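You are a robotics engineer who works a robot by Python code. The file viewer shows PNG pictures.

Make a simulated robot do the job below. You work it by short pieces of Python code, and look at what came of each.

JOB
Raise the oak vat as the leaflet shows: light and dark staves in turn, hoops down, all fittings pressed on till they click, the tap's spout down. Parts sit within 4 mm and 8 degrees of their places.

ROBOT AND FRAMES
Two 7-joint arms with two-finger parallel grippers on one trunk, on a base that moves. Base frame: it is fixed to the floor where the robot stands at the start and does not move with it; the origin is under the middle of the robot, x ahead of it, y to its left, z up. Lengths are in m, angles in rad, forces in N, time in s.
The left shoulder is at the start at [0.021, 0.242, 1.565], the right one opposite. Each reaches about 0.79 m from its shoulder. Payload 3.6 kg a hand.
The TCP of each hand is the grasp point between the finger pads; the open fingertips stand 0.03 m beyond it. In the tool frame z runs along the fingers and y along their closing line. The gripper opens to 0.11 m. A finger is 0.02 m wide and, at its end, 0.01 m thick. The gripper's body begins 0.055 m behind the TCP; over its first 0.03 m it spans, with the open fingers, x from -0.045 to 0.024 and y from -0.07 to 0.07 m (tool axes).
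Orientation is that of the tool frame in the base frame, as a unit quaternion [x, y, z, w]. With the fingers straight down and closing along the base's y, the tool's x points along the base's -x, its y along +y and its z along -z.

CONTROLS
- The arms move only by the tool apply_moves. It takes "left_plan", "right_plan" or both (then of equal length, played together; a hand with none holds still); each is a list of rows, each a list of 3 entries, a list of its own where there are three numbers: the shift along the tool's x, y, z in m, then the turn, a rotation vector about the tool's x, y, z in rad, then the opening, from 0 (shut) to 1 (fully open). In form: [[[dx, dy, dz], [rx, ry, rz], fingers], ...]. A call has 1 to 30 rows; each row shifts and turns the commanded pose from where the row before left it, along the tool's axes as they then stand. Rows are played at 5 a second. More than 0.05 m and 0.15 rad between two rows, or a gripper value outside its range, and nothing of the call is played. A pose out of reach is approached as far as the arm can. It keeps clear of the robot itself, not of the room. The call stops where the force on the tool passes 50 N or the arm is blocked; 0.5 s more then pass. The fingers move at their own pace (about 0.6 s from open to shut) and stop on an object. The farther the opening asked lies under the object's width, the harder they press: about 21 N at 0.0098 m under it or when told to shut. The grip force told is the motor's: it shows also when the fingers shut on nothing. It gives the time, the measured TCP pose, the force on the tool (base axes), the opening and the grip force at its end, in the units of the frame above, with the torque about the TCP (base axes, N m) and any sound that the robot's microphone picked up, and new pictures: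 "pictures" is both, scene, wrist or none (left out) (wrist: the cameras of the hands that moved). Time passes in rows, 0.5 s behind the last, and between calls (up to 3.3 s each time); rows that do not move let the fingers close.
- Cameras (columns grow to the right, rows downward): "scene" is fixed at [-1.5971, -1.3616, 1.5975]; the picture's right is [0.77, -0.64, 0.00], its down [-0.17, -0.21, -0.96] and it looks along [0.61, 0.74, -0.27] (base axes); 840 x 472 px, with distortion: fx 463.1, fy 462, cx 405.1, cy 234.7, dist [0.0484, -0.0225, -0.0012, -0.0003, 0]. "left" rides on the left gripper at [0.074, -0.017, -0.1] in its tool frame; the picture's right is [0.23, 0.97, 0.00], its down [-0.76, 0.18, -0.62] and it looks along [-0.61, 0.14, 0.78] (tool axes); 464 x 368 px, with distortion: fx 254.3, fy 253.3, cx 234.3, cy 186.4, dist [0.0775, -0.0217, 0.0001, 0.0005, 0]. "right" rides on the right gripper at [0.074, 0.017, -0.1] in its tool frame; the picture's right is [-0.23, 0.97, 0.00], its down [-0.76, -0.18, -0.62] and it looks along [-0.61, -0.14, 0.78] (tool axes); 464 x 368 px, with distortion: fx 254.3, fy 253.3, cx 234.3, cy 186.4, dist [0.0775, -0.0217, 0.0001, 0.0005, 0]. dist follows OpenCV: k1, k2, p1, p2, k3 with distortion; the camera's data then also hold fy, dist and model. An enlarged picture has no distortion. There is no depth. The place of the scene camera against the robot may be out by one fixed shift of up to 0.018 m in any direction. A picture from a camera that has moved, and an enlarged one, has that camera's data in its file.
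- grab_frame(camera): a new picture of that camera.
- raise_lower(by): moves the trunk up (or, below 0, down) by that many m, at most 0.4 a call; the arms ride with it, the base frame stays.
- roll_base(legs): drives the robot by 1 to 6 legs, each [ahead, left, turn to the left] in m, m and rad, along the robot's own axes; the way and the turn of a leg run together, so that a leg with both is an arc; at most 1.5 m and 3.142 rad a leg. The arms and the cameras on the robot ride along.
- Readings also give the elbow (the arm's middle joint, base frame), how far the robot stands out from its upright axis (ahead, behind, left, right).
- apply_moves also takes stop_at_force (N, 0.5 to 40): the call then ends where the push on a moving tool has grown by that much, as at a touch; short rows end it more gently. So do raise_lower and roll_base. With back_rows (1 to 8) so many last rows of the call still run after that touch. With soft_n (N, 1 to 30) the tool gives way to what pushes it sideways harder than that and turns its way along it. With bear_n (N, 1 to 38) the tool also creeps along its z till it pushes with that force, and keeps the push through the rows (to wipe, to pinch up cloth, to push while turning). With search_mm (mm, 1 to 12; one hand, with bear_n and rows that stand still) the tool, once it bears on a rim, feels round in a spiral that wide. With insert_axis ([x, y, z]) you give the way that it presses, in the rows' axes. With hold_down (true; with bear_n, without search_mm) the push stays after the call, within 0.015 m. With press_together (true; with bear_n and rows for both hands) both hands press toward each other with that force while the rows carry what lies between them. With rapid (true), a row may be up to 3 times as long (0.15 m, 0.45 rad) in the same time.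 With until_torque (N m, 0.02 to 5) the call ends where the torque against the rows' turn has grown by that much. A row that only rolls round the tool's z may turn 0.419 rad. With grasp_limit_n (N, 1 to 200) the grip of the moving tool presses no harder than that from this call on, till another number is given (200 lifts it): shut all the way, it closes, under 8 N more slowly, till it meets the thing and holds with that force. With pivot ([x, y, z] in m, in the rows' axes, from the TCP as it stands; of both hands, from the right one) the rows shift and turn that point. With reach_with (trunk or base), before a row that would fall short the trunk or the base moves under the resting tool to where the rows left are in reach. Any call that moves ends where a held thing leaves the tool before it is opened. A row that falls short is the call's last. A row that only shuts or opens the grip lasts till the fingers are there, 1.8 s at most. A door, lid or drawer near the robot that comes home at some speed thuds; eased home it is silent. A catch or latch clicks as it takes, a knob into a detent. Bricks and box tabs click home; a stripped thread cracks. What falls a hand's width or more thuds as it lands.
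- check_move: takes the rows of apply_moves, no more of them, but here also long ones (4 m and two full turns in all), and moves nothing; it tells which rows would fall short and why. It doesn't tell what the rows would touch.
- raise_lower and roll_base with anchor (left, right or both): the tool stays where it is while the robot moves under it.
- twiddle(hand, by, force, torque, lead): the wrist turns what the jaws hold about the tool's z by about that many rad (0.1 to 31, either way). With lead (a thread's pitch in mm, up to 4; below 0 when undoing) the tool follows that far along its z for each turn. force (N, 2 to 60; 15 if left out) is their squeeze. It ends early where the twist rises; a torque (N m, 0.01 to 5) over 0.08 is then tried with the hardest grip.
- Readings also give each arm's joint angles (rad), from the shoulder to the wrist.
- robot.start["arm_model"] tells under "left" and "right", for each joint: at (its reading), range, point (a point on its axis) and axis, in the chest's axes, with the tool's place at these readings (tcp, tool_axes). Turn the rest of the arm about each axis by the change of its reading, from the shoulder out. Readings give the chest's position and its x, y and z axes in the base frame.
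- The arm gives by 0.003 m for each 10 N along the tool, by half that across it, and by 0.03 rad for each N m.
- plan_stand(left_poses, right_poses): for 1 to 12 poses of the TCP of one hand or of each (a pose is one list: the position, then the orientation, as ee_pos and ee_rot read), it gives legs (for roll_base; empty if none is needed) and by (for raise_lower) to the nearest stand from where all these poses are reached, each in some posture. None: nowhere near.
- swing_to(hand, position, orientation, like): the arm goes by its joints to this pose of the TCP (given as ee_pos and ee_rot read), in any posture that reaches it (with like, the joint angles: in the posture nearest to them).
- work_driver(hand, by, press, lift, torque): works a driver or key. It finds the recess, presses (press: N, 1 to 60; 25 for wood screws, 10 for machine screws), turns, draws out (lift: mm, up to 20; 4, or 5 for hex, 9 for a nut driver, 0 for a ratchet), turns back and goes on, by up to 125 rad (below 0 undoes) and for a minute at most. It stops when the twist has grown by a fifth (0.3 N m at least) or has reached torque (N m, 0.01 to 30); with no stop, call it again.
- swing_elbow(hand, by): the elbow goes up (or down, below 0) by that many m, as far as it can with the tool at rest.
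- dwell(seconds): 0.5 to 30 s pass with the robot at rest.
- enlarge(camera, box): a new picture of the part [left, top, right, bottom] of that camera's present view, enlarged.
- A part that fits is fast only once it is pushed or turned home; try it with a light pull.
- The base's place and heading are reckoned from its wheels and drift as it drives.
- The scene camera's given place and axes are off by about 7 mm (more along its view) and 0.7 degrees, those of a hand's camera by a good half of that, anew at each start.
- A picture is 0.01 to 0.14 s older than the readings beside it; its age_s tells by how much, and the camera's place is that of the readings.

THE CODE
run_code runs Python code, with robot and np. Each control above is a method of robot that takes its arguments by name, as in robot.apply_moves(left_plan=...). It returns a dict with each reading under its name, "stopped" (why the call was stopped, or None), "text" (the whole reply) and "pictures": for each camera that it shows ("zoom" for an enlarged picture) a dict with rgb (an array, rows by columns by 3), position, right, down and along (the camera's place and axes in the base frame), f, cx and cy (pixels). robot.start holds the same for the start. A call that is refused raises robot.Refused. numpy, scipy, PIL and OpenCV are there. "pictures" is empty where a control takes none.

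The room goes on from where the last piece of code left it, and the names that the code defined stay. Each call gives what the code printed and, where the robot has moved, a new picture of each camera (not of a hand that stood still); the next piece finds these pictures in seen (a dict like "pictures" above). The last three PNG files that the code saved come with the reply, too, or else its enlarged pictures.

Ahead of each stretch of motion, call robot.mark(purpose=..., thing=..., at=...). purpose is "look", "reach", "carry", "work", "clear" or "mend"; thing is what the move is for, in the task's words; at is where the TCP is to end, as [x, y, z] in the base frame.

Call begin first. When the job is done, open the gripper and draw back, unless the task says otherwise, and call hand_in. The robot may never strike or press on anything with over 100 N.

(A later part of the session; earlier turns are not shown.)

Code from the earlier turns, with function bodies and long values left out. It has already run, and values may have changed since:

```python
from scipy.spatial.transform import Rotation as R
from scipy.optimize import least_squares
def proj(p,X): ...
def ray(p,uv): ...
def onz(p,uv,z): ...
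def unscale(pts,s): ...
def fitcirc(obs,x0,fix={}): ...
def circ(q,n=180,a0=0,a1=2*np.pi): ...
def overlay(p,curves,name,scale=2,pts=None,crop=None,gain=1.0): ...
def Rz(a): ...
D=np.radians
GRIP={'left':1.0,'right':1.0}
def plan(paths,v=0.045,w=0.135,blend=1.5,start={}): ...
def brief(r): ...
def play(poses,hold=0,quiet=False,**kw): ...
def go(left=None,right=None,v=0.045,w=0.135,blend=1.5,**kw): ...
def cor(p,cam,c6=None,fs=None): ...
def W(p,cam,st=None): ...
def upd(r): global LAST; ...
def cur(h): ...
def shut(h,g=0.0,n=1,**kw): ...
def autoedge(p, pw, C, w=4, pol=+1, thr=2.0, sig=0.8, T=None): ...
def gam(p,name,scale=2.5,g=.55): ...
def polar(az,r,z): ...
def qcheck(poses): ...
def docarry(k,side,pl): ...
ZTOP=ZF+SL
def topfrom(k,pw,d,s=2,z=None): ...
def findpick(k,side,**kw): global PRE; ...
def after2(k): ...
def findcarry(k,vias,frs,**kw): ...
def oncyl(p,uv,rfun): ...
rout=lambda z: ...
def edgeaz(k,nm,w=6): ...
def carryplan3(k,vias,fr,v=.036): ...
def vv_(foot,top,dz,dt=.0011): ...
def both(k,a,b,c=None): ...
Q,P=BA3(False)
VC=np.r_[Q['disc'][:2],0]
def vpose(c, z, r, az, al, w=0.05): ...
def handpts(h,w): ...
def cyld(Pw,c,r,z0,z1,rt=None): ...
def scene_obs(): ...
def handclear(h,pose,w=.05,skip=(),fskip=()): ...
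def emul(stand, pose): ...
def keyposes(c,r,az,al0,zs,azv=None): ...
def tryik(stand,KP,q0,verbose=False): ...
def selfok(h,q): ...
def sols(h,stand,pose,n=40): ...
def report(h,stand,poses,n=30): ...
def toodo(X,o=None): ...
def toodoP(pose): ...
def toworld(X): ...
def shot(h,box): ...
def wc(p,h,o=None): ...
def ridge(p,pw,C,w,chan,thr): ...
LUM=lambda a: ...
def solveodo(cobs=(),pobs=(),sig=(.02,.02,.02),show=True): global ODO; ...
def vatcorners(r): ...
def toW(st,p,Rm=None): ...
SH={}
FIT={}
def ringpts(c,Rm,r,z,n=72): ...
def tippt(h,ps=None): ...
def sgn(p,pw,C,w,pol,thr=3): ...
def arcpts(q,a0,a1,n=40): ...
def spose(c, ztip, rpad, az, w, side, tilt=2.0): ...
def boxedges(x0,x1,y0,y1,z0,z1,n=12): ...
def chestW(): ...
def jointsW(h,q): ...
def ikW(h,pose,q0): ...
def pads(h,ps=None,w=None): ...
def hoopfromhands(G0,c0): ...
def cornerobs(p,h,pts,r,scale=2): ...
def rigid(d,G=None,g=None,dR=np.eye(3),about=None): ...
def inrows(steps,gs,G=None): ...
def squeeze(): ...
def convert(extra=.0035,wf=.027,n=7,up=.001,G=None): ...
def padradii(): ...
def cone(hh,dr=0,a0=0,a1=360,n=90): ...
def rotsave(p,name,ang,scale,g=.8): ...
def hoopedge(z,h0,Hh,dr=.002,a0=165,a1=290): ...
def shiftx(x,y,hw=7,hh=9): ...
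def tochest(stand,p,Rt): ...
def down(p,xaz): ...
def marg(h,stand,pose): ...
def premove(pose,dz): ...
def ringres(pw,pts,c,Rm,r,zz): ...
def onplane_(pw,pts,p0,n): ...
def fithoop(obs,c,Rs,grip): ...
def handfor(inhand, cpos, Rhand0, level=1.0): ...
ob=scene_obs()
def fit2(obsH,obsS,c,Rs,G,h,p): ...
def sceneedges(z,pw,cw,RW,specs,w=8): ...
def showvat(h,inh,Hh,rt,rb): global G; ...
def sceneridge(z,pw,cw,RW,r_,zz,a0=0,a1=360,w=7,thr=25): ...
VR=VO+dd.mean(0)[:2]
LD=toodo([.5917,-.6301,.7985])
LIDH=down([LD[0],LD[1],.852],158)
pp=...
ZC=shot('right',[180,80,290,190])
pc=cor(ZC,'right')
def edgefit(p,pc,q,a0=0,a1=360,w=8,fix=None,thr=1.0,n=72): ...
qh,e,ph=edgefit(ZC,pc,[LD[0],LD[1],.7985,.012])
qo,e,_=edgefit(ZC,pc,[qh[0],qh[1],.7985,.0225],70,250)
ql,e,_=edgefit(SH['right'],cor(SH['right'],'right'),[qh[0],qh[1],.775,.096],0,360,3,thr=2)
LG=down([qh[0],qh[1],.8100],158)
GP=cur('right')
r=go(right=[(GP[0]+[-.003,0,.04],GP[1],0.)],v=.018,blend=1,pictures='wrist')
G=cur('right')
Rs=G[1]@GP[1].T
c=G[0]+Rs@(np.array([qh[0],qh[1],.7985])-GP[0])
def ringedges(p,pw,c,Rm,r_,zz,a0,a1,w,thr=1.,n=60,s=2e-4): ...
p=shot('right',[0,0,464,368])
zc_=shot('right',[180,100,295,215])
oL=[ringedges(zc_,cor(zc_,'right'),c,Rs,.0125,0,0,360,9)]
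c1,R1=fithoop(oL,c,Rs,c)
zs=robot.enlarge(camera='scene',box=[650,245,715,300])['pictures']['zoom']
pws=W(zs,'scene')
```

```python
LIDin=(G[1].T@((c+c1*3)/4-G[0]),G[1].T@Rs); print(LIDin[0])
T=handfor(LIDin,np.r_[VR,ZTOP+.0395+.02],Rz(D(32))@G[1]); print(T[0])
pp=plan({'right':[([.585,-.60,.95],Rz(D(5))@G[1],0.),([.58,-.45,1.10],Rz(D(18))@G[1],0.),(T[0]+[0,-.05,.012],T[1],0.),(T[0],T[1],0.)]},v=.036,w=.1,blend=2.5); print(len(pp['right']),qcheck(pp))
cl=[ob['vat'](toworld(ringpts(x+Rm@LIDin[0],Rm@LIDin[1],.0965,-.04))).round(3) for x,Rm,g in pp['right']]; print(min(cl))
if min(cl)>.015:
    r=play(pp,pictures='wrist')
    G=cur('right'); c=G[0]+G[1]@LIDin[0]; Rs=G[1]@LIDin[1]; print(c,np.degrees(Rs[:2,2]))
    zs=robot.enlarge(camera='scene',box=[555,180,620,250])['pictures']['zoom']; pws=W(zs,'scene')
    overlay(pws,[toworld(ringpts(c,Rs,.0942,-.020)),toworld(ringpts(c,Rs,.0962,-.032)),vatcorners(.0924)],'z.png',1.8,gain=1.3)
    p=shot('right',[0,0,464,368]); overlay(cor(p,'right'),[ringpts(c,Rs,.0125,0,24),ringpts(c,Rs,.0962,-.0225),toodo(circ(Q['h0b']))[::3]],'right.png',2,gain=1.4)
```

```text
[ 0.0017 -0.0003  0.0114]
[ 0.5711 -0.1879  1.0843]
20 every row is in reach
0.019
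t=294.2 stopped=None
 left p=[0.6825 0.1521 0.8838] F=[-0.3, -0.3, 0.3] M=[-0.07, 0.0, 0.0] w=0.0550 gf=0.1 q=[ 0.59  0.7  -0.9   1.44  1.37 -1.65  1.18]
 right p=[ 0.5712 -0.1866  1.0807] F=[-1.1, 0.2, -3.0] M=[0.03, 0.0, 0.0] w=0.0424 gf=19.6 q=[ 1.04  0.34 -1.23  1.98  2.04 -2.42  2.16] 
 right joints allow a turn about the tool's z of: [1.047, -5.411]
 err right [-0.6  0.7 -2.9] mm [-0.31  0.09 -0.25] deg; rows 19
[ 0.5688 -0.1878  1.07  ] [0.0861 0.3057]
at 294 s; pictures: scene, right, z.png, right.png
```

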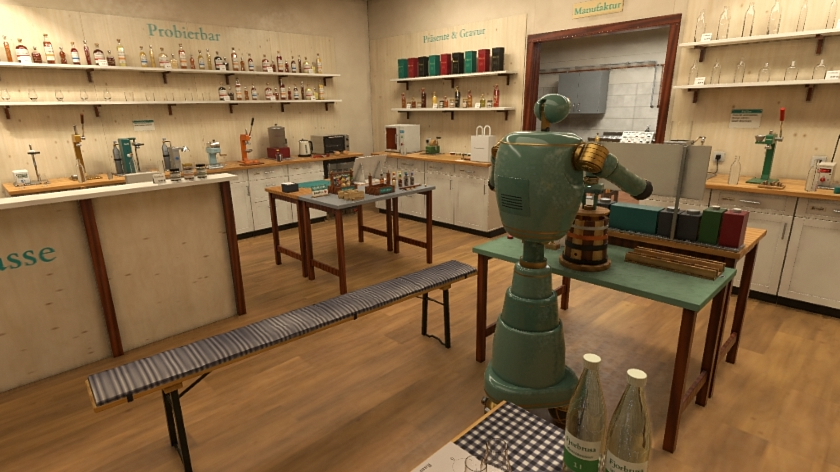

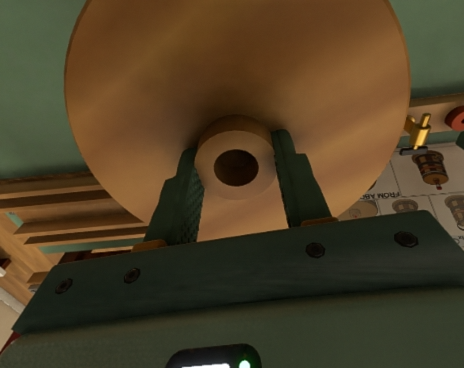

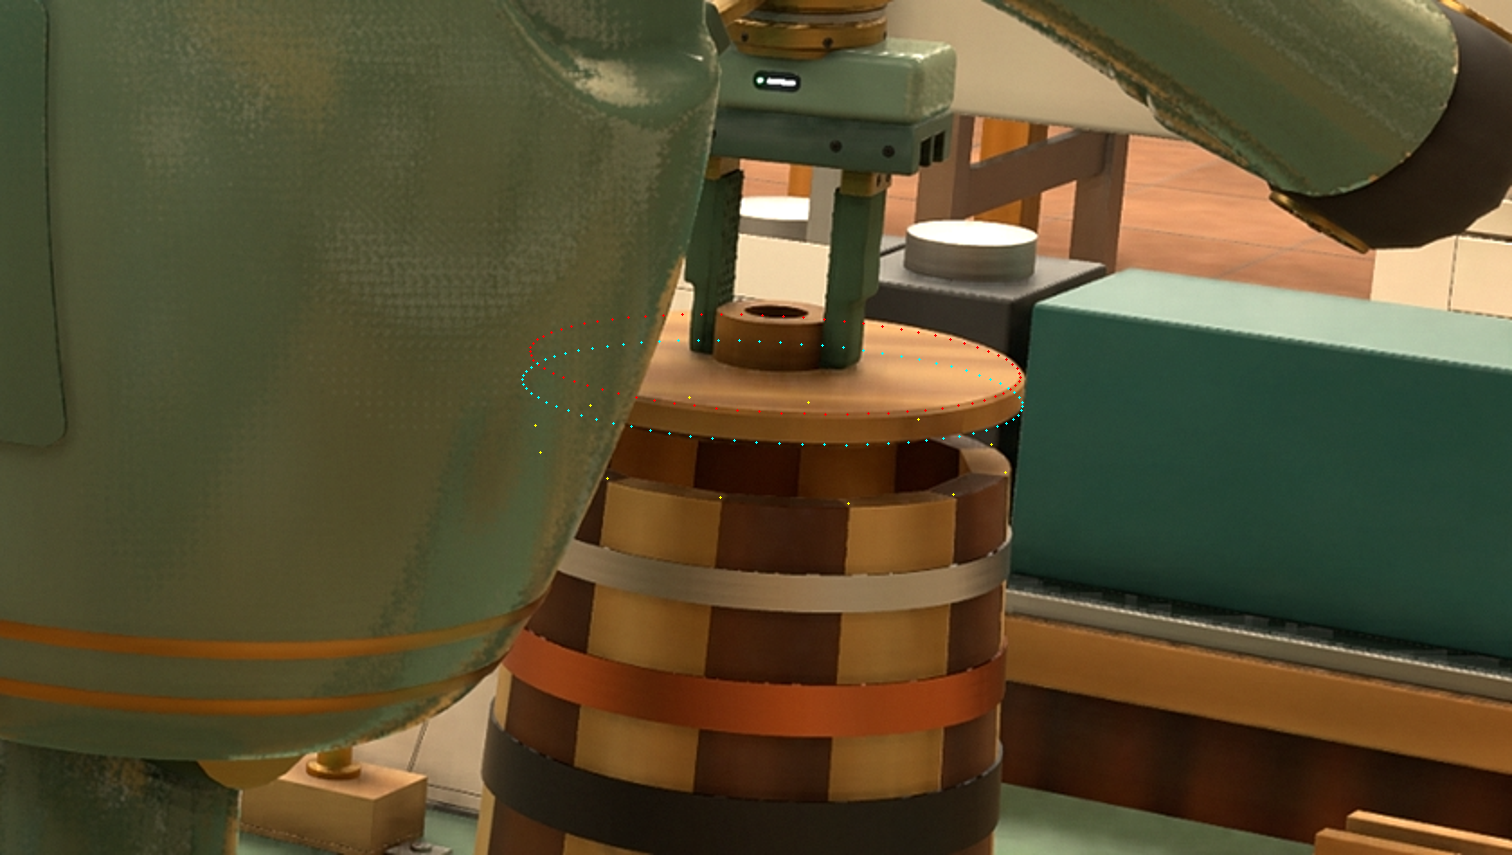

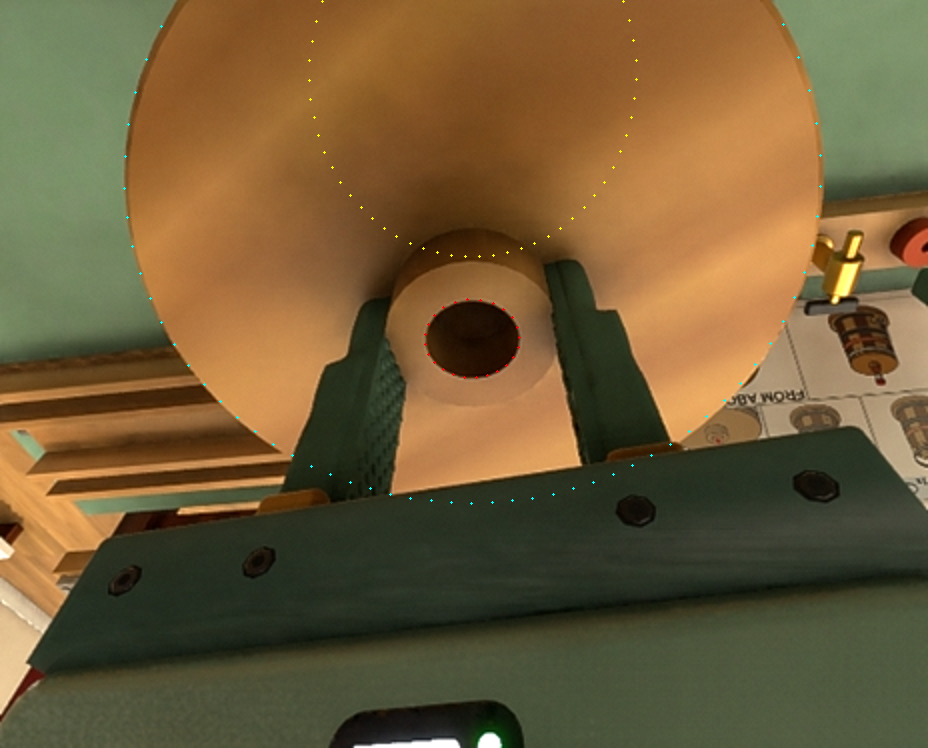

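```python
T=handfor(LIDin,np.r_[VR,ZTOP+.032],T[1]); print(T[0])
r=go(right=[(T[0]+[0,0,.013],T[1],0.),(T[0]+[0,0,-.004],T[1],0.)],v=.004,w=.05,blend=.6,stop_at_force=7,pictures='wrist')
G=cur('right'); c=G[0]+G[1]@LIDin[0]; Rs=G[1]@LIDin[1]; print(c,c[2]-ZTOP,np.degrees(Rs[:2,2]))
zs=robot.enlarge(camera='scene',box=[555,180,620,250])['pictures']['zoom']; pws=W(zs,'scene')
overlay(pws,[toworld(ringpts(c,Rs,.0942,-.020)),toworld(ringpts(c,Rs,.0962,-.032))],'z.png',1.8,gain=1.3)
```

```text
[ 0.5711 -0.1879  1.0568]
t=296.1 stopped=None
 left p=[0.6825 0.1521 0.8838] F=[0.5, -0.3, -0.5] M=[-0.01, -0.02, 0.01] w=0.0550 gf=0.0 q=[ 0.59  0.7  -0.9   1.44  1.37 -1.65  1.18]
 right p=[ 0.5715 -0.1881  1.0567] F=[0.7, 0.3, -3.6] M=[0.03, -0.03, 0.01] w=0.0424 gf=19.3 q=[ 0.95  0.34 -1.21  1.96  1.92 -2.4   2.08] 
 right joints allow a turn about the tool's z of: [1.047, -5.236]
 err right [0.1 0.  3.5] mm [ 0.04 -0.16  0.34] deg; rows 8
[ 0.5696 -0.1884  1.0449] 0.031463197812239274 [-0.1646 -0.0371]
at 296 s; pictures: scene, right, z.png
```

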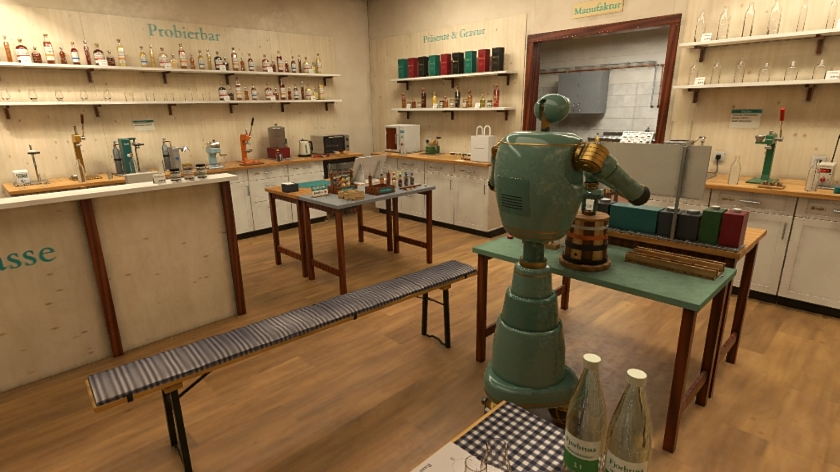

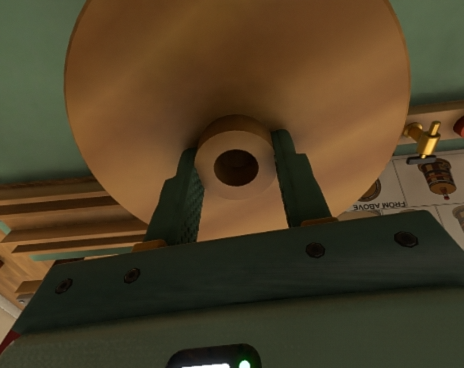

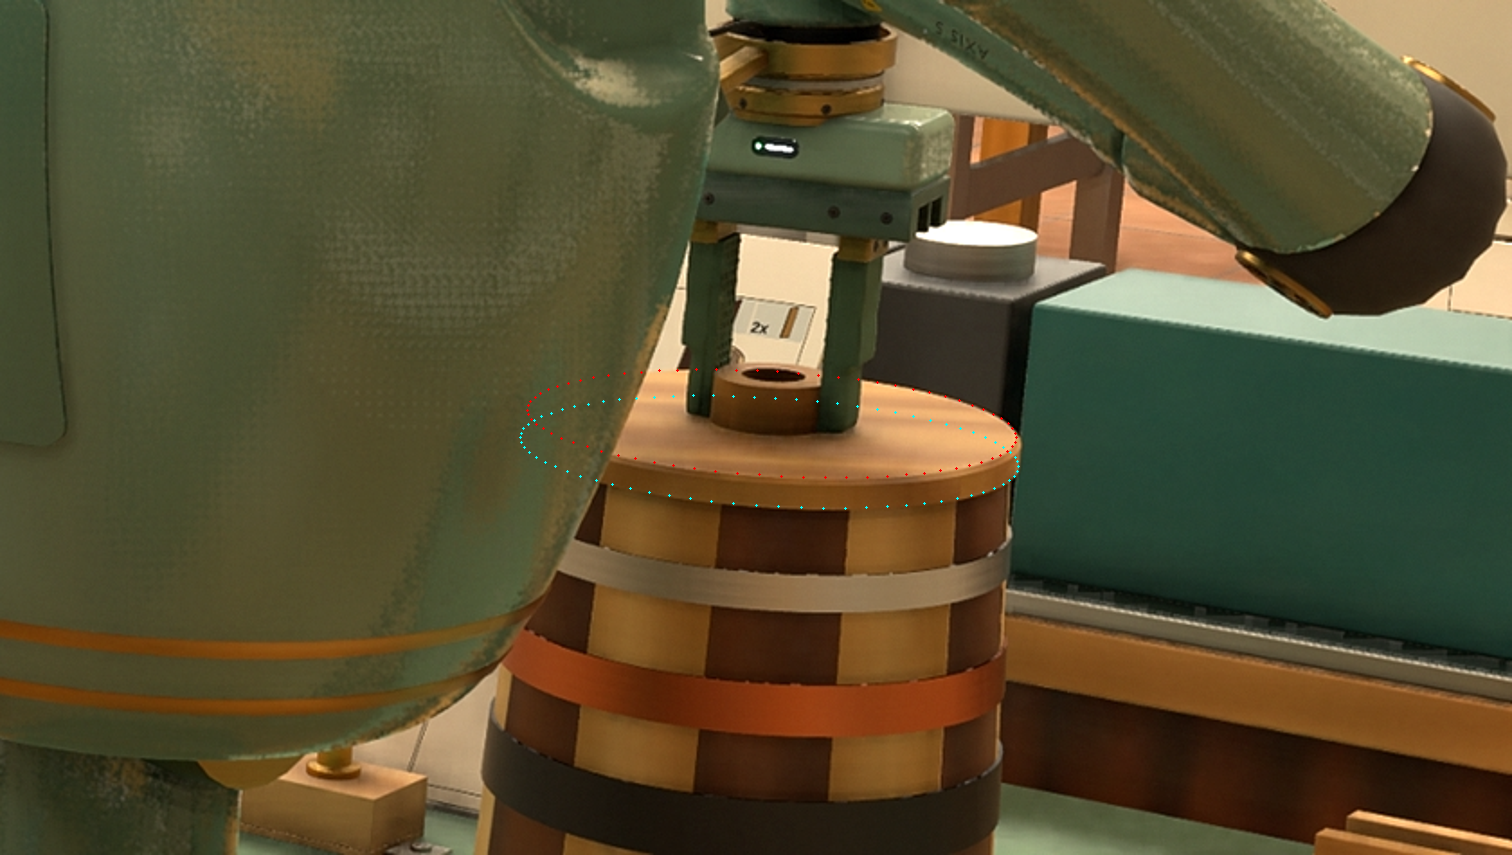

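```python
robot.mark(purpose='work',thing='lid',at=list(map(float,T[0])))
def press(h,F,n=6,**kw):
    g=GRIP[h]; r=upd(robot.apply_moves(**{h+'_plan':[[[0,0,0],[0,0,0],g]]*n},bear_n=F,**kw)); brief(r); return r
r=press('right',22,6,pictures='wrist')
G=cur('right'); c=G[0]+G[1]@LIDin[0]; Rs=G[1]@LIDin[1]; print(c,c[2]-ZTOP,np.degrees(Rs[:2,2]))
print(r.keys())
```

```text
t=297.5 stopped=None
 left p=[0.6812 0.1507 0.8829] F=[-0.3, -0.4, -0.6] M=[-0.01, -0.03, 0.0] w=0.0550 gf=0.0 q=[ 0.59  0.7  -0.9   1.44  1.37 -1.65  1.18]
 right p=[ 0.5707 -0.1879  1.055 ] F=[-0.3, -0.9, 18.9] M=[-0.19, 0.13, 0.06] w=0.0424 gf=19.0 q=[ 0.95  0.34 -1.21  1.96  1.92 -2.4   2.06] 
 right joints allow a turn about the tool's z of: [1.047, -5.236]
[ 0.5696 -0.188   1.0438] 0.030361876097661167 [-0.432  -0.0126]
dict_keys(['stopped', 'text', 'clock', 'left_ee_pos', 'left_ee_rot', 'left_ft_force', 'left_mean force', 'left_moment', 'left_gripper_width', 'left_gripper_force', 'left_joint angles', 'left_elbow', 'right_ee_pos', 'right_ee_rot', 'right_ft_force', 'right_mean force', 'right_moment', 'right_gripper_width', 'right_gripper_force', 'right_joint angles', 'right_elbow', "right joints allow a turn about the tool's z of", 'trunk travel left (down, up)', 'robot x, y, heading', 'stands out', 'chest position', 'chest axes', 'pictures'])
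at 298 s; pictures: scene
```

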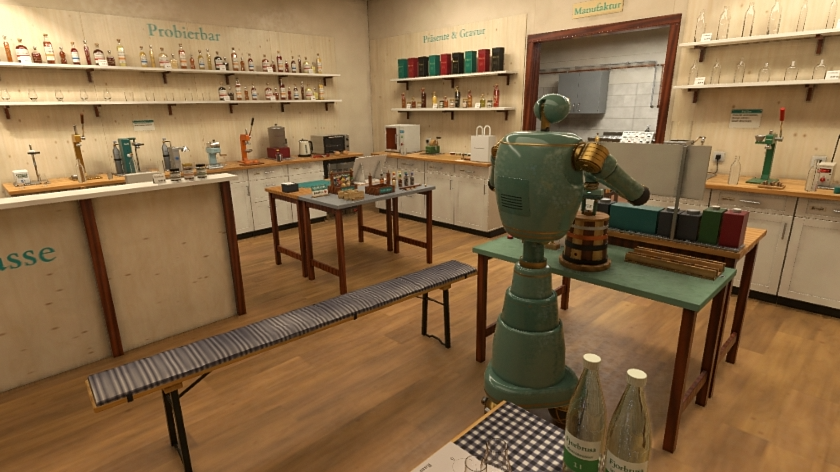

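```python
r=press('right',35,5,pictures='wrist')
G=cur('right'); c=G[0]+G[1]@LIDin[0]; Rs=G[1]@LIDin[1]; print(c,c[2]-ZTOP,np.degrees(Rs[:2,2]))
zs=robot.enlarge(camera='scene',box=[570,200,615,235])['pictures']['zoom']; gam(zs,'z.png',1.8,.7)
print(r['text'])
```

```text
t=298.7 stopped=None
 left p=[0.6808 0.1507 0.8831] F=[0.4, 0.2, 0.4] M=[0.01, 0.0, -0.02] w=0.0550 gf=0.1 q=[ 0.59  0.7  -0.9   1.44  1.37 -1.65  1.18]
 right p=[ 0.5707 -0.1877  1.0549] F=[-0.4, -1.9, 29.6] M=[-0.21, 0.18, 0.03] w=0.0424 gf=19.8 q=[ 0.95  0.34 -1.21  1.95  1.91 -2.4   2.06] 
 right joints allow a turn about the tool's z of: [1.047, -5.236]
[ 0.5696 -0.1878  1.0436] 0.030240675266279826 [-0.4547 -0.0257]
clock: 298.7
left_ee_pos: [0.6808, 0.1507, 0.8831]
left_ee_rot: [-0.035, 0.999, -0.002, 0.003]
left_ft_force: [0.4, 0.2, 0.4]
left_mean force: [-0.04, -0.15, 0.26]
left_moment: [0.01, 0.0, -0.02]
left_gripper_width: 0.055
left_gripper_force: 0.1
left_joint angles: [0.59, 0.703, -0.895, 1.443, 1.37, -1.649, 1.183]
left_elbow: [0.4385, 0.2994, 1.1455]
right_ee_pos: [0.5707, -0.1877, 1.0549]
right_ee_rot: [-0.09, 0.996, 0.0, 0.003]
right_ft_force: [-0.4, -1.9, 29.6]
right_mean force: [0.05, -2.76, 29.44]
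right_moment: [-0.21, 0.18, 0.03]
right_gripper_width: 0.0424
right_gripper_force: 19.8
right_joint angles: [0.948, 0.335, -1.206, 1.951, 1.911, -2.395, 2.061]
right_elbow: [0.4804, -0.4548, 1.17]
right joints allow a turn about the tool's z of: [1.047, -5.236]
trunk travel left (down, up): [-0.464, 0.299]
robot x, y, heading: [0.2272, -0.116, -0.071]
stands out: [0.49, 0.316, 0.504, 0.382]
chest position: [0.2398, -0.1148, 1.3525]
chest axes: [[0.9965, -0.0736, -0.0392], [0.0737, 0.9973, 0.0], [0.0391, -0.0029, 0.9992]]
at 299 s; pictures: scene, z.png
```

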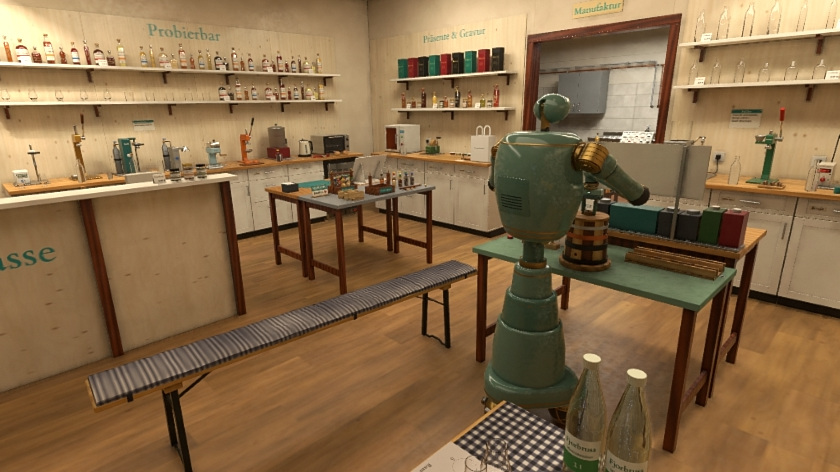

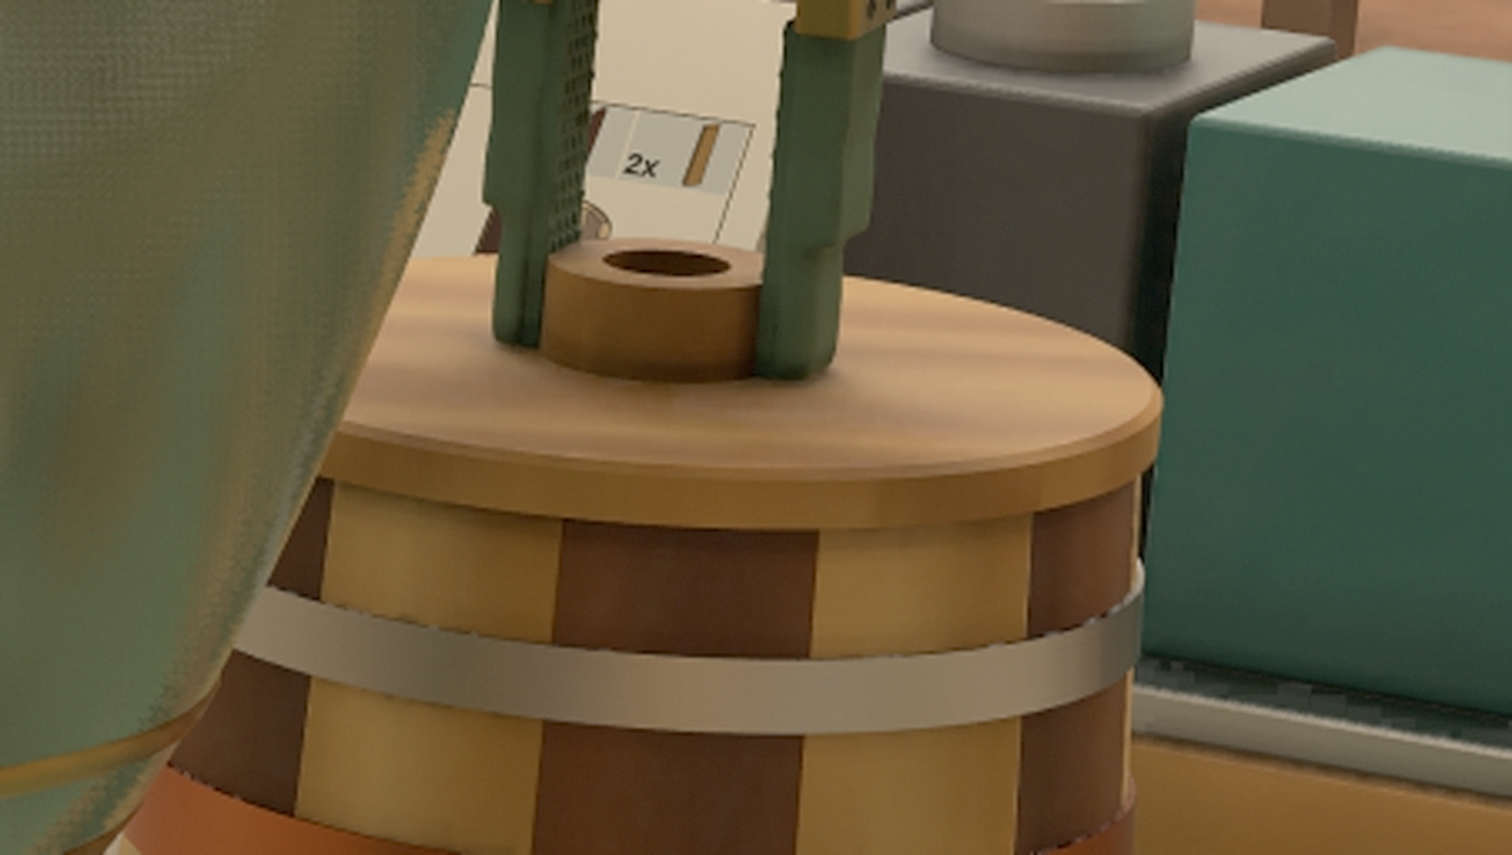

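```python
COL=c[:2].copy(); ZCOL=ZTOP+.031
robot.mark(purpose='clear',thing='lid',at=[0.56,-0.43,1.11])
up=lambda h,dz,Rm=None:list(map(float,(cur(h)[1] if Rm is None else Rm).T@np.array([0,0,dz])))
r=upd(robot.apply_moves(right_plan=[[up('right',.005),[0,0,0],0.],[up('right',.005),[0,0,0],0.],[[0,0,0],[0,0,0],.55]])); GRIP['right']=.55; brief(r)
G=cur('right')
r=go(right=[(G[0]+[0,0,.04],None,.55),(G[0]+[0,-.08,.06],None,.4),([.56,-.43,1.11],Rz(D(-15))@G[1],.1)],v=.04,w=.1,blend=1.5)
ZB=shot('left',[190,80,275,160]); pc=cor(ZB,'left'); gam(ZB,'a.png',2,.8)
zs=robot.enlarge(camera='scene',box=[560,195,615,275])['pictures']['zoom']; gam(zs,'z.png',1.8,.7); print(hoopedge(zs,.072,.028,a0=185),hoopedge(zs,.1265,.0215,a0=185),hoopedge(zs,.178,.0153,a0=185))
```

```text
t=299.6 stopped=None
 left p=[0.6816 0.153  0.883 ] F=[1.1, 0.0, 0.1] M=[-0.03, 0.01, 0.04] w=0.0550 gf=0.1 q=[ 0.59  0.7  -0.9   1.44  1.37 -1.65  1.18]
 right p=[ 0.5711 -0.1868  1.0547] F=[0.4, 2.9, 7.6] M=[-0.22, 0.02, 0.02] w=0.0599 gf=0.1 q=[ 0.95  0.34 -1.21  1.96  1.92 -2.39  2.06] 
 right joints allow a turn about the tool's z of: [1.047, -5.236]
t=302.1 stopped=None
 left p=[0.6817 0.1517 0.884 ] F=[0.2, -0.1, -0.3] M=[-0.02, 0.02, -0.03] w=0.0550 gf=0.0 q=[ 0.59  0.7  -0.9   1.44  1.37 -1.65  1.18]
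 right p=[ 0.5572 -0.4324  1.1053] F=[-0.2, 0.4, -0.8] M=[-0.02, -0.02, 0.03] w=0.0109 gf=0.0 q=[ 0.8   1.08 -0.82  2.19  2.08 -2.22  1.74] 
 right joints allow a turn about the tool's z of: [1.396, -5.061]
 err right [-1.8 -2.9 -4.8] mm [ 0.43  0.41 -0.32] deg; rows 9
code99:6: RuntimeWarning: invalid value encountered in sqrt
  c,v=ray(pw,pts); rr=.1042-.0535*hh+dr; o2=c[:2]-VC[:2]; a=(v[:,:2]**2).sum(1); b=v[:,:2]@o2; t=(-b-np.sqrt(b*b-a*(o2@o2-rr*rr)))/a; X=c+t[:,None]*v
Traceback (most recent call last):
  File "code122", line 8, in <module>
    zs=robot.enlarge(camera='scene',box=[560,195,615,275])['pictures']['zoom']; gam(zs,'z.png',1.8,.7); print(hoopedge(zs,.072,.028,a0=185),hoopedge(zs,.1265,.0215,a0=185),hoopedge(zs,.178,.0153,a0=185))
                                                                                                                                                                            ~~~~~~~~^^^^^^^^^^^^^^^^^^^^^^
  File "code99", line 7, in hoopedge
    A=np.c_[np.ones(len(X)),X[:,:2]-VC[:2]]; s=least_squares(lambda k:(A@k-(X[:,2]-ZF))*1e3,[hh,0,0],loss='soft_l1',f_scale=.3)
                                               ~~~~~~~~~~~~~^^^^^^^^^^^^^^^^^^^^^^^^^^^^^^^^^^^^^^^^^^^^^^^^^^^^^^^^^^^^^^^^^^^
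ValueError: Residuals are not finite in the initial point.
at 302 s; pictures: scene, right, a.png, z.png
```

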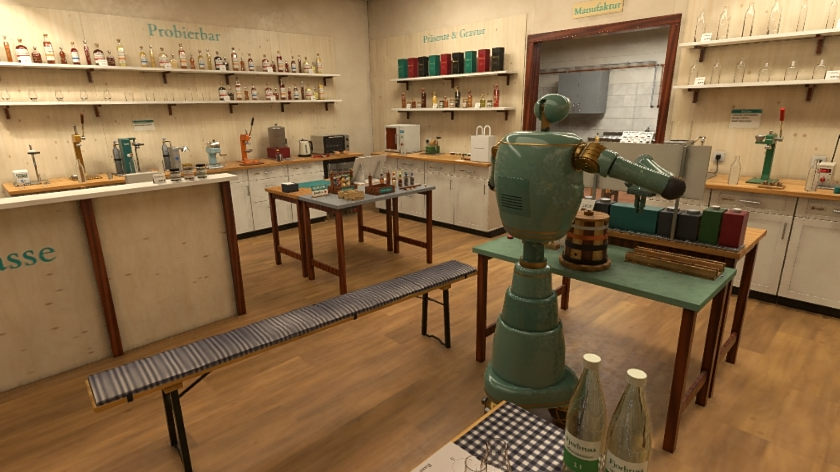

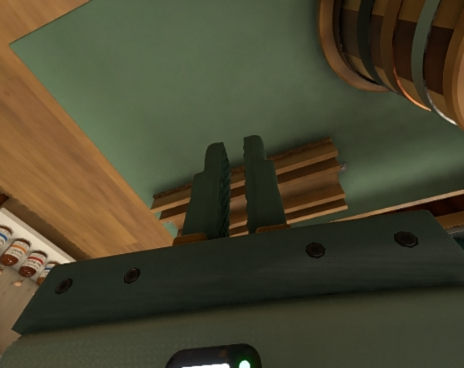

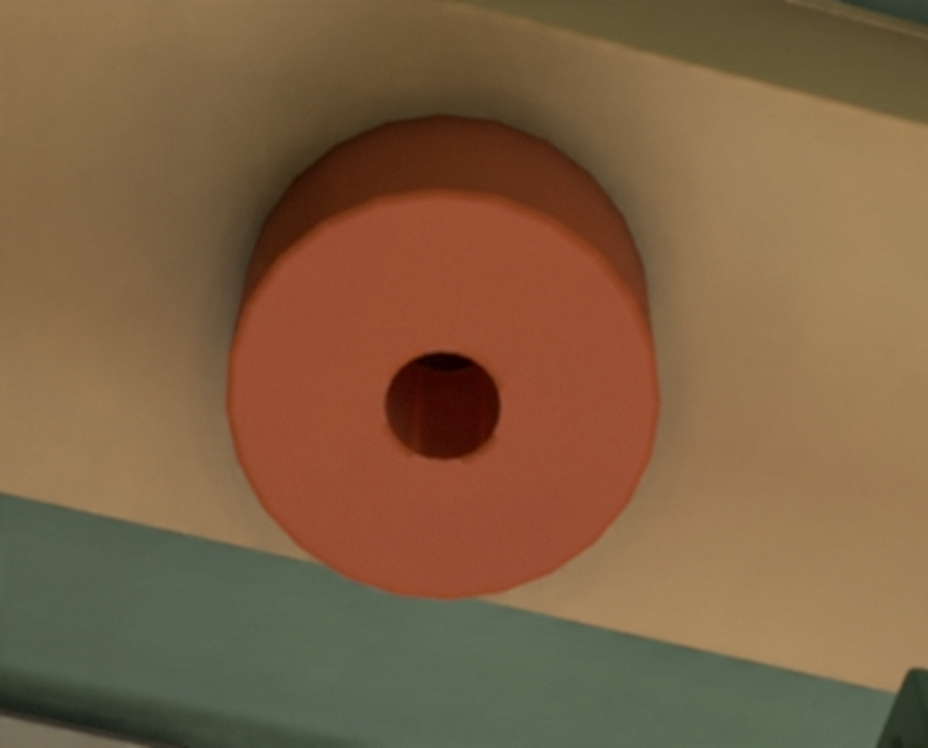

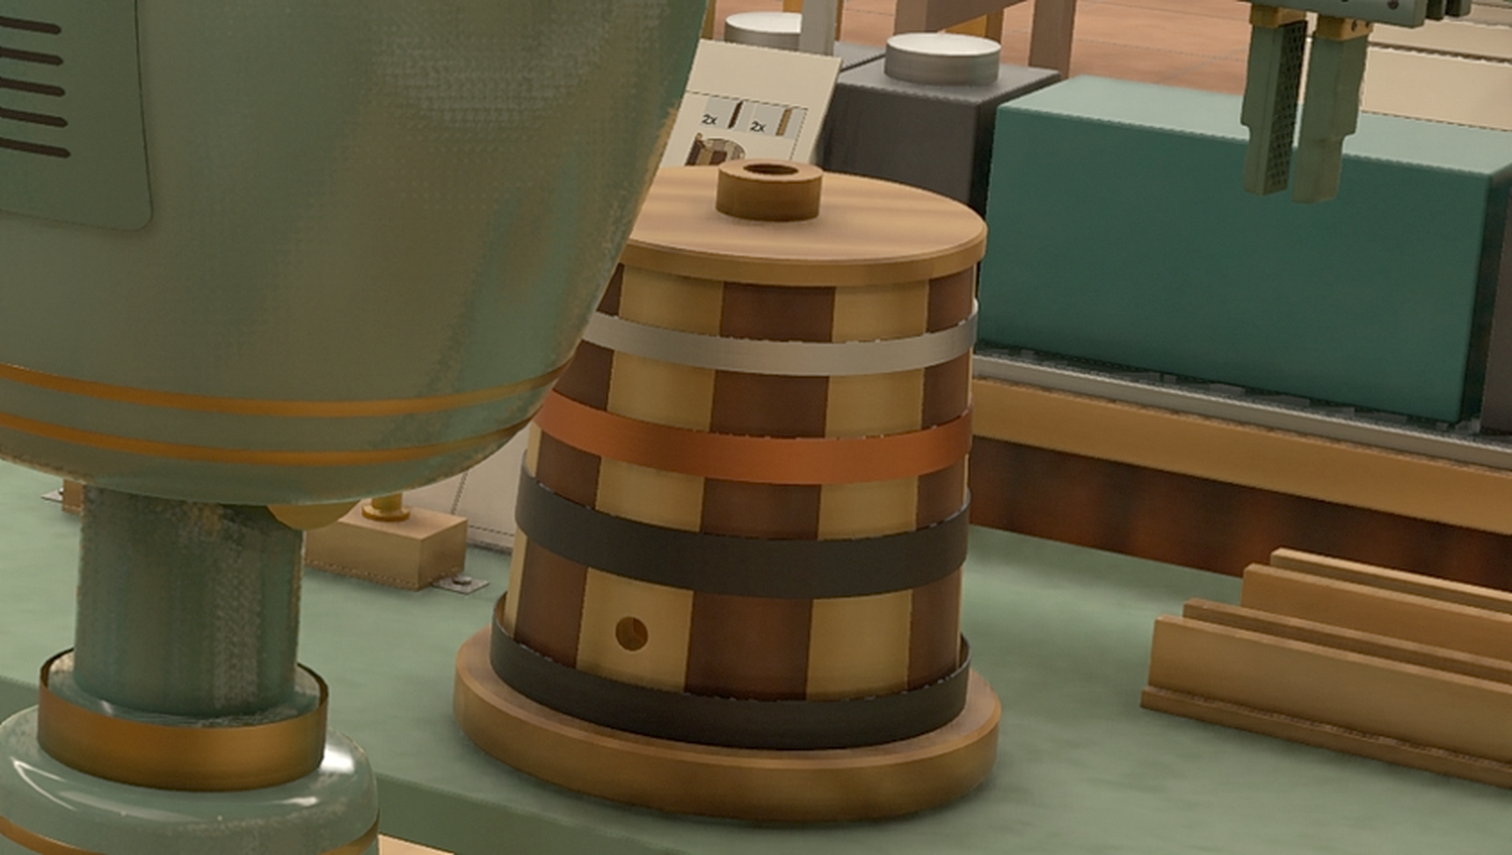

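```python
BU=toodo(P['bung']); print(BU)
qbh,e,pbh=edgefit(ZB,pc,[BU[0],BU[1],.8067,.0045],w=22); print('hole',qbh,e,len(pbh))
qbo,e,pbo=edgefit(ZB,pc,[qbh[0],qbh[1],.8067,.0175],w=10); print('top',qbo,e,len(pbo))
print('foot',fitcirc([(pc,unscale(np.array([(270,220),(360,135),(445,115),(530,135),(620,215)],float),2))],[qbo[0],qbo[1],.79,qbo[3]],{'x':qbo[0],'y':qbo[1],'r':qbo[3]}))
for k in('L2','L3','L5'):
    pw=FIT[k]; C=toworld(np.r_[qbh[:2],.8067])
    try:
        q2,e,pp_=edgefit(pw,pw,[C[0],C[1],.8067,.0045],w=10); o,v=ray(pw,proj(pw,q2[None,:3])); o1,v1=ray(wc(ZB,'left'),proj(pc,qbh[None,:3]))
        A=sum(np.eye(3)-np.outer(a[0],a[0]) for a in(v,v1)); b=(np.eye(3)-np.outer(v[0],v[0]))@o+(np.eye(3)-np.outer(v1[0],v1[0]))@o1; print(k,q2,round(e*1e3,2),'tri',toodo(np.linalg.solve(A,b)))
    except Exception as ex: print(k,ex)
gam(FIT['L5'],'a.png',2,.8); gam(FIT['L6'],'b.png',2,.8); gam(FIT['L1'],'c.png',2,.8)
```

```text
[0.6824 0.1518 0.8067]
hole [0.6832 0.1518 0.8067 0.0045] 1.8439621514629615e-05 72
top [0.6831 0.1518 0.8067 0.0169] 5.9483538793926344e-05 54
foot (array([0.6831, 0.1518, 0.7905, 0.0169]), 0.00014555271596678815)
L2 [0.6823 0.1571 0.8067 0.0044] 0.07 tri [0.6818 0.1517 0.8074]
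L3 [0.6817 0.1581 0.8067 0.0043] 0.2 tri [0.6819 0.1517 0.8067]
L5 [0.685  0.1576 0.8067 0.0044] 0.04 tri [0.8426 0.1948 0.4433]
at 302 s; pictures: a.png, b.png, c.png
```

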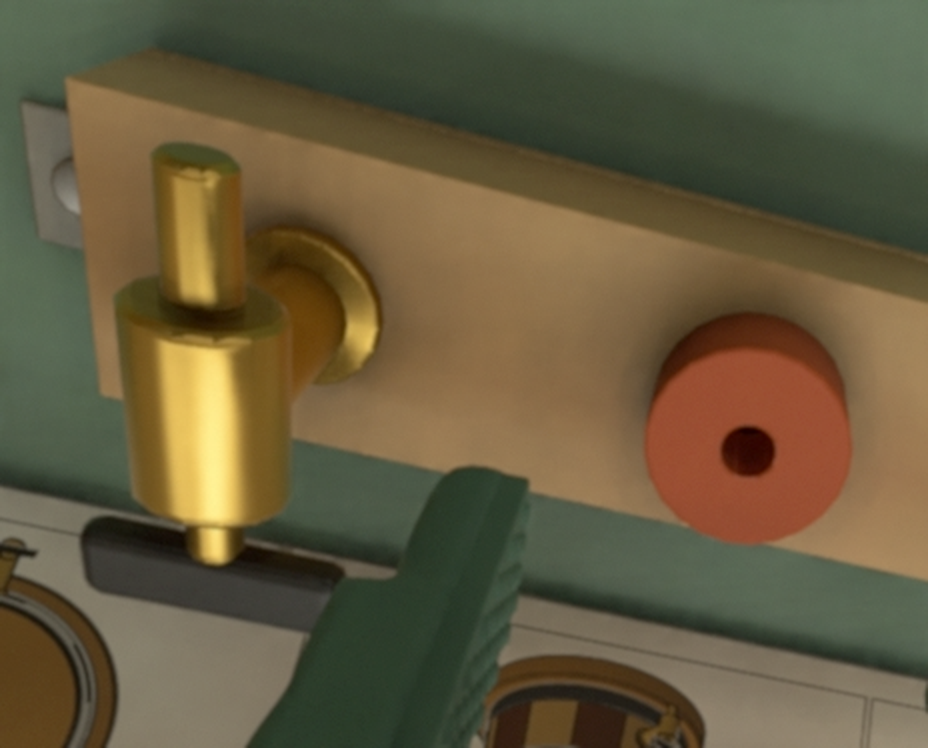

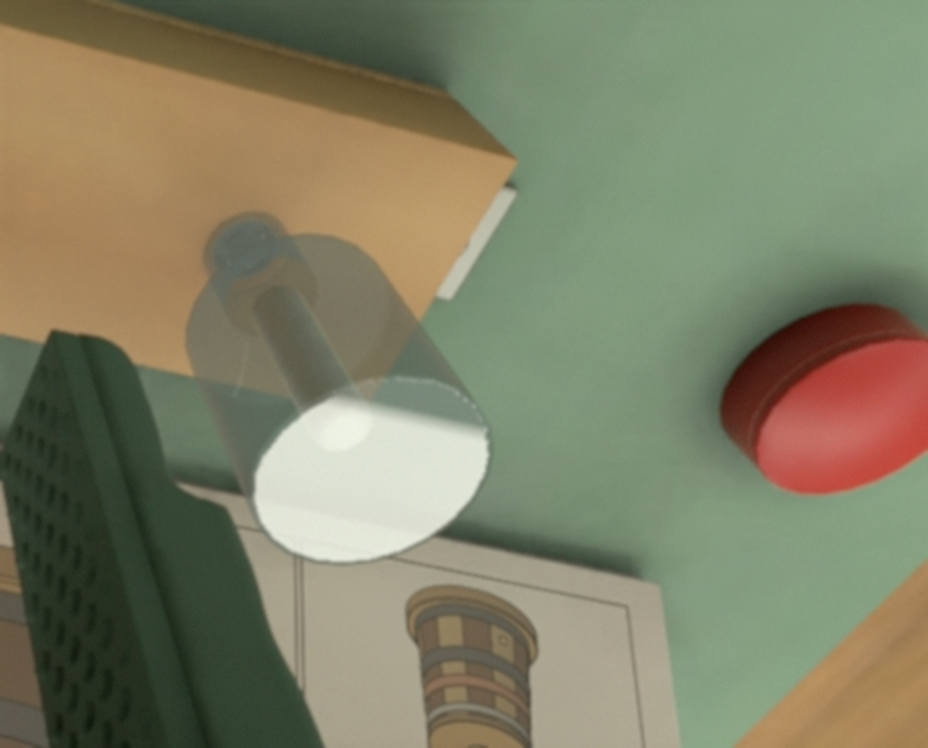

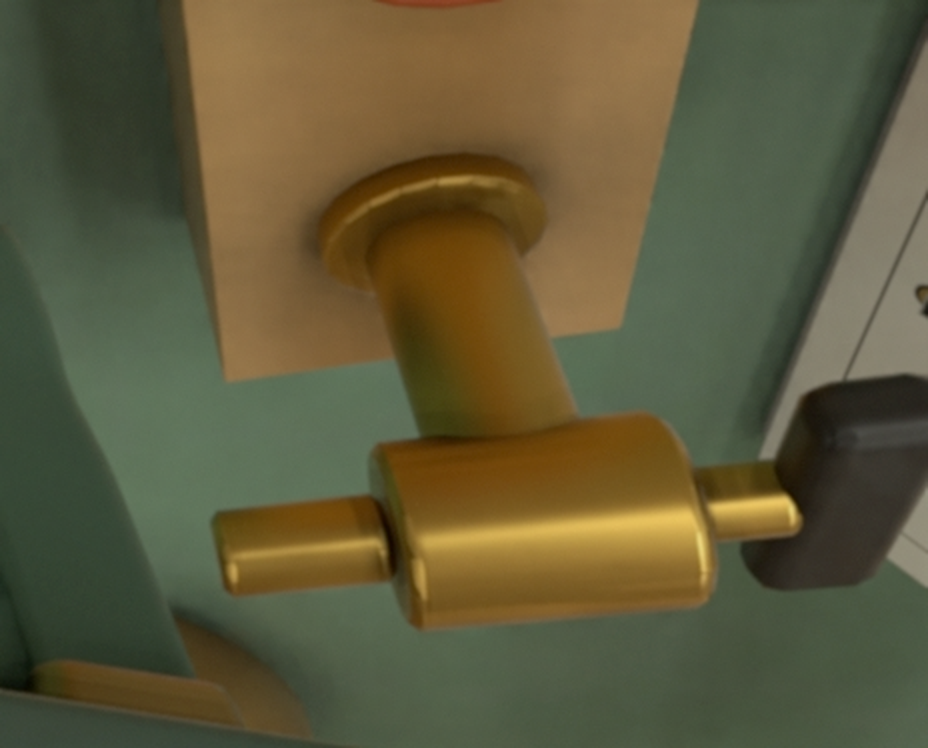

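```python
BG=down([.6826,.1517,.8238],184)
robot.mark(purpose='reach',thing='bung',at=list(map(float,BG[0])))
r=go(left=[(BG[0]+[0,0,.03],BG[1],.45),(BG[0],BG[1],.43)],v=.016,w=.1,blend=1,stop_at_force=6)
if not r['stopped']:
    r=shut('left',0.,2); brief(r); GP=cur('left'); print((GP[0]-BG[0])*1e3)
    robot.mark(purpose='carry',thing='bung',at=[float(COL[0]),float(COL[1]),1.078])
    r=play(plan({'left':[(BG[0]+[0,0,.035],BG[1],0.)]},v=.012,blend=1,start={'left':BG}),pictures='wrist',stop_at_force=12)
    G=cur('left'); Rs=G[1]@GP[1].T; c=G[0]+Rs@(np.array([.6826,.1517,.8067])-GP[0])
    zb=shot('left',[180,105,290,215]); overlay(cor(zb,'left'),[ringpts(c,Rs,.0045,0,16),ringpts(c,Rs,.0169,0,36),ringpts(c,Rs,.0169,-.016,36)]+pads('left'),'a.png',2,gain=1.3)
```

```text
t=305.1 stopped=None
 left p=[0.683  0.1527 0.8245] F=[0.4, -0.3, 0.1] M=[-0.01, 0.02, -0.01] w=0.0468 gf=0.0 q=[ 0.57  0.6  -0.91  1.21  1.26 -1.48  1.02]
 right p=[ 0.5572 -0.4323  1.1054] F=[-0.4, 0.2, 1.2] M=[0.0, 0.02, 0.0] w=0.0109 gf=0.2 q=[ 0.8   1.08 -0.82  2.19  2.08 -2.22  1.74] 
 left joints allow a turn about the tool's z of: [4.014, -2.094]
 err left [0.6 0.5 0.4] mm [0.08 0.46 0.1 ] deg; rows 5
t=305.9 stopped=None
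 left p=[0.6835 0.1529 0.8245] F=[-1.5, 0.2, 1.2] M=[-0.03, 0.0, -0.01] w=0.0330 gf=21.5 q=[ 0.57  0.59 -0.91  1.2   1.26 -1.48  1.02]
 right p=[ 0.5572 -0.4323  1.1053] F=[1.2, 0.6, 0.3] M=[0.0, 0.0, 0.02] w=0.0109 gf=0.1 q=[ 0.8   1.08 -0.82  2.19  2.08 -2.22  1.74] 
 left joints allow a turn about the tool's z of: [4.014, -2.094]
[0.3431 1.1842 0.7755]
t=307.8 stopped=None
 left p=[0.6831 0.1522 0.8595] F=[-0.4, 1.6, 0.6] M=[0.01, -0.01, -0.03] w=0.0330 gf=21.3 q=[ 0.58  0.66 -0.9   1.35  1.33 -1.6   1.12]
 right p=[ 0.5572 -0.4322  1.1054] F=[-0.1, -0.9, 0.6] M=[0.05, -0.01, 0.0] w=0.0109 gf=0.2 q=[ 0.8   1.08 -0.82  2.19  2.08 -2.22  1.74] 
 left joints allow a turn about the tool's z of: [4.189, -1.92]
 err left [0.4 0.5 0.8] mm [0.17 0.48 0.11] deg; rows 4
at 308 s; pictures: scene, left, a.png
```

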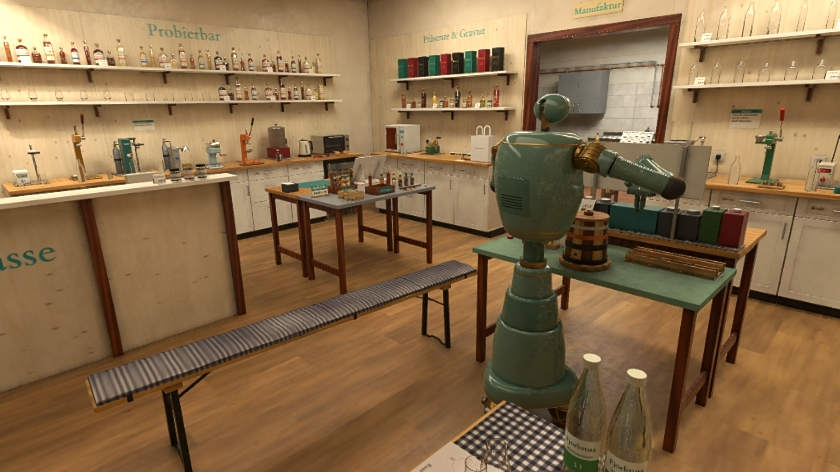

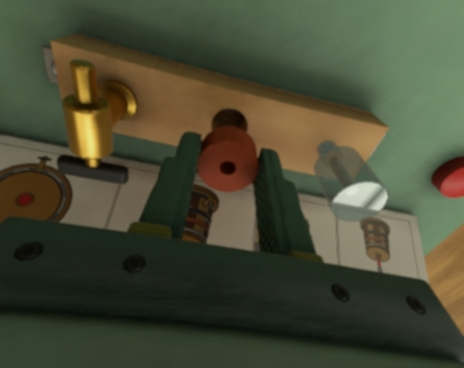

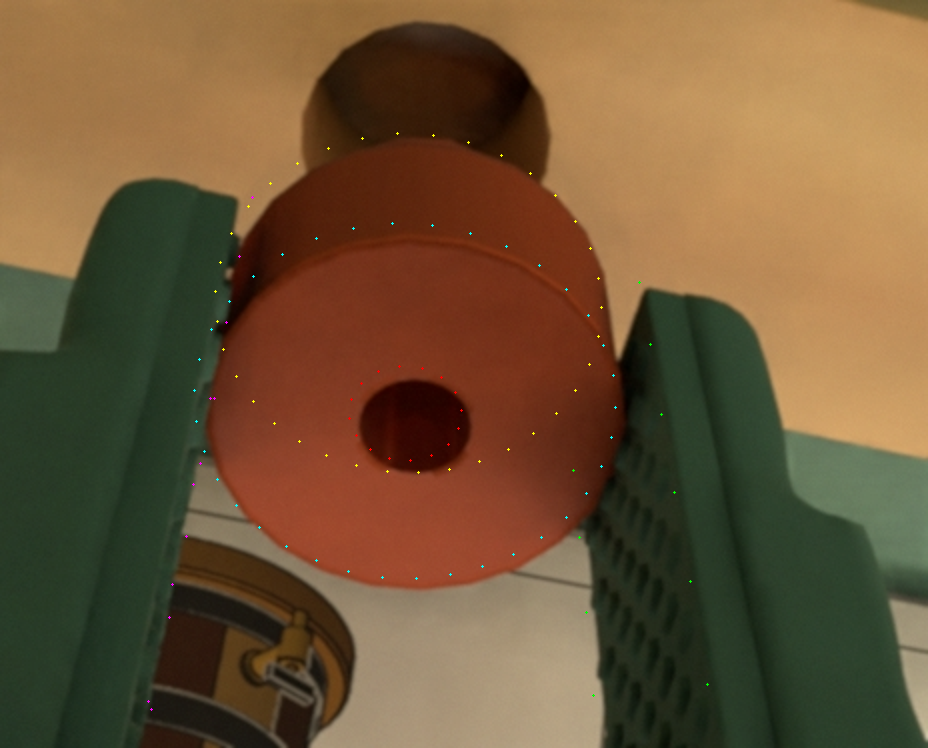

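```python
def fitpart(p,pw,c,Rs,specs,w=18,grip=None,sr=.03,st=.002):
    for it,ww in enumerate((w,6)):
        obs=[ringedges(p,pw,c,Rs,r_,zz,a0,a1,ww,s=1.5e-4) for r_,zz,a0,a1 in specs]; obs=[o for o in obs if len(o[1])]
        def pose(k): dR=R.from_rotvec(np.r_[k[:2],0]).as_matrix(); return c+k[2:],dR@Rs
        def res(k):
            cc,RR=pose(k); return np.concatenate([ringres(pw_,pts,cc,RR,r_,zz)/s/np.sqrt(len(pts)/12) for pw_,pts,r_,zz,s in obs]+[k[:2]/sr,k[2:]/st])
        s=least_squares(res,np.zeros(5),x_scale=[.01]*2+[.001]*3,loss='soft_l1'); c,Rs=pose(s.x)
    print('n',[len(o[1]) for o in obs],'res',np.median(np.abs(s.fun)).round(2)); return c,Rs
pcb=cor(zb,'left'); c1,R1=fitpart(zb,pcb,c+[.001,.001,0],np.eye(3),[(.0045,0,0,360),(.0169,0,-60,60),(.0169,0,130,240),(.0169,-.016,135,235)],w=9)
print((c1-c)*1e3,np.degrees(R1[:2,2]),G[1].T@(c1-G[0]))
overlay(pcb,[ringpts(c1,R1,.0045,0,16),ringpts(c1,R1,.0169,0,36),ringpts(c1,R1,.0169,-.016,36)],'a.png',2,gain=1.3)
BUin=(G[1].T@(c1-G[0]),G[1].T@R1)
T=handfor(BUin,np.r_[COL,ZCOL+.016+.036],Rz(D(-34))@BG[1]); print(T[0])
pp=plan({'left':[([.675,.14,.95],Rz(D(-5))@BG[1],0.),([.635,.02,1.125],Rz(D(-20))@BG[1],0.),(T[0]+[.01,.04,.014],T[1],0.),(T[0],T[1],0.)]},v=.04,w=.1,blend=2.5); print(len(pp['left']),qcheck(pp))
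print([round(float(cyld(toworld(np.array([x+Rm@[0,0,.055]])),VC,.097,.79,1.026)),3) for x,Rm,g in pp['left']])
```

```text
n [60, 56, 58, 57] res 0.34
[0.2545 0.96   1.2671] [1.9604 1.4916] [-0.     -0.0003  0.0166]
[ 0.5691 -0.1877  1.113 ]
17 every row is in reach
[0.262, 0.261, 0.257, 0.25, 0.236, 0.216, 0.193, 0.17, 0.147, 0.123, 0.096, 0.065, 0.046, 0.045, 0.04, 0.035, 0.032]
at 308 s; pictures: scene, a.png
```

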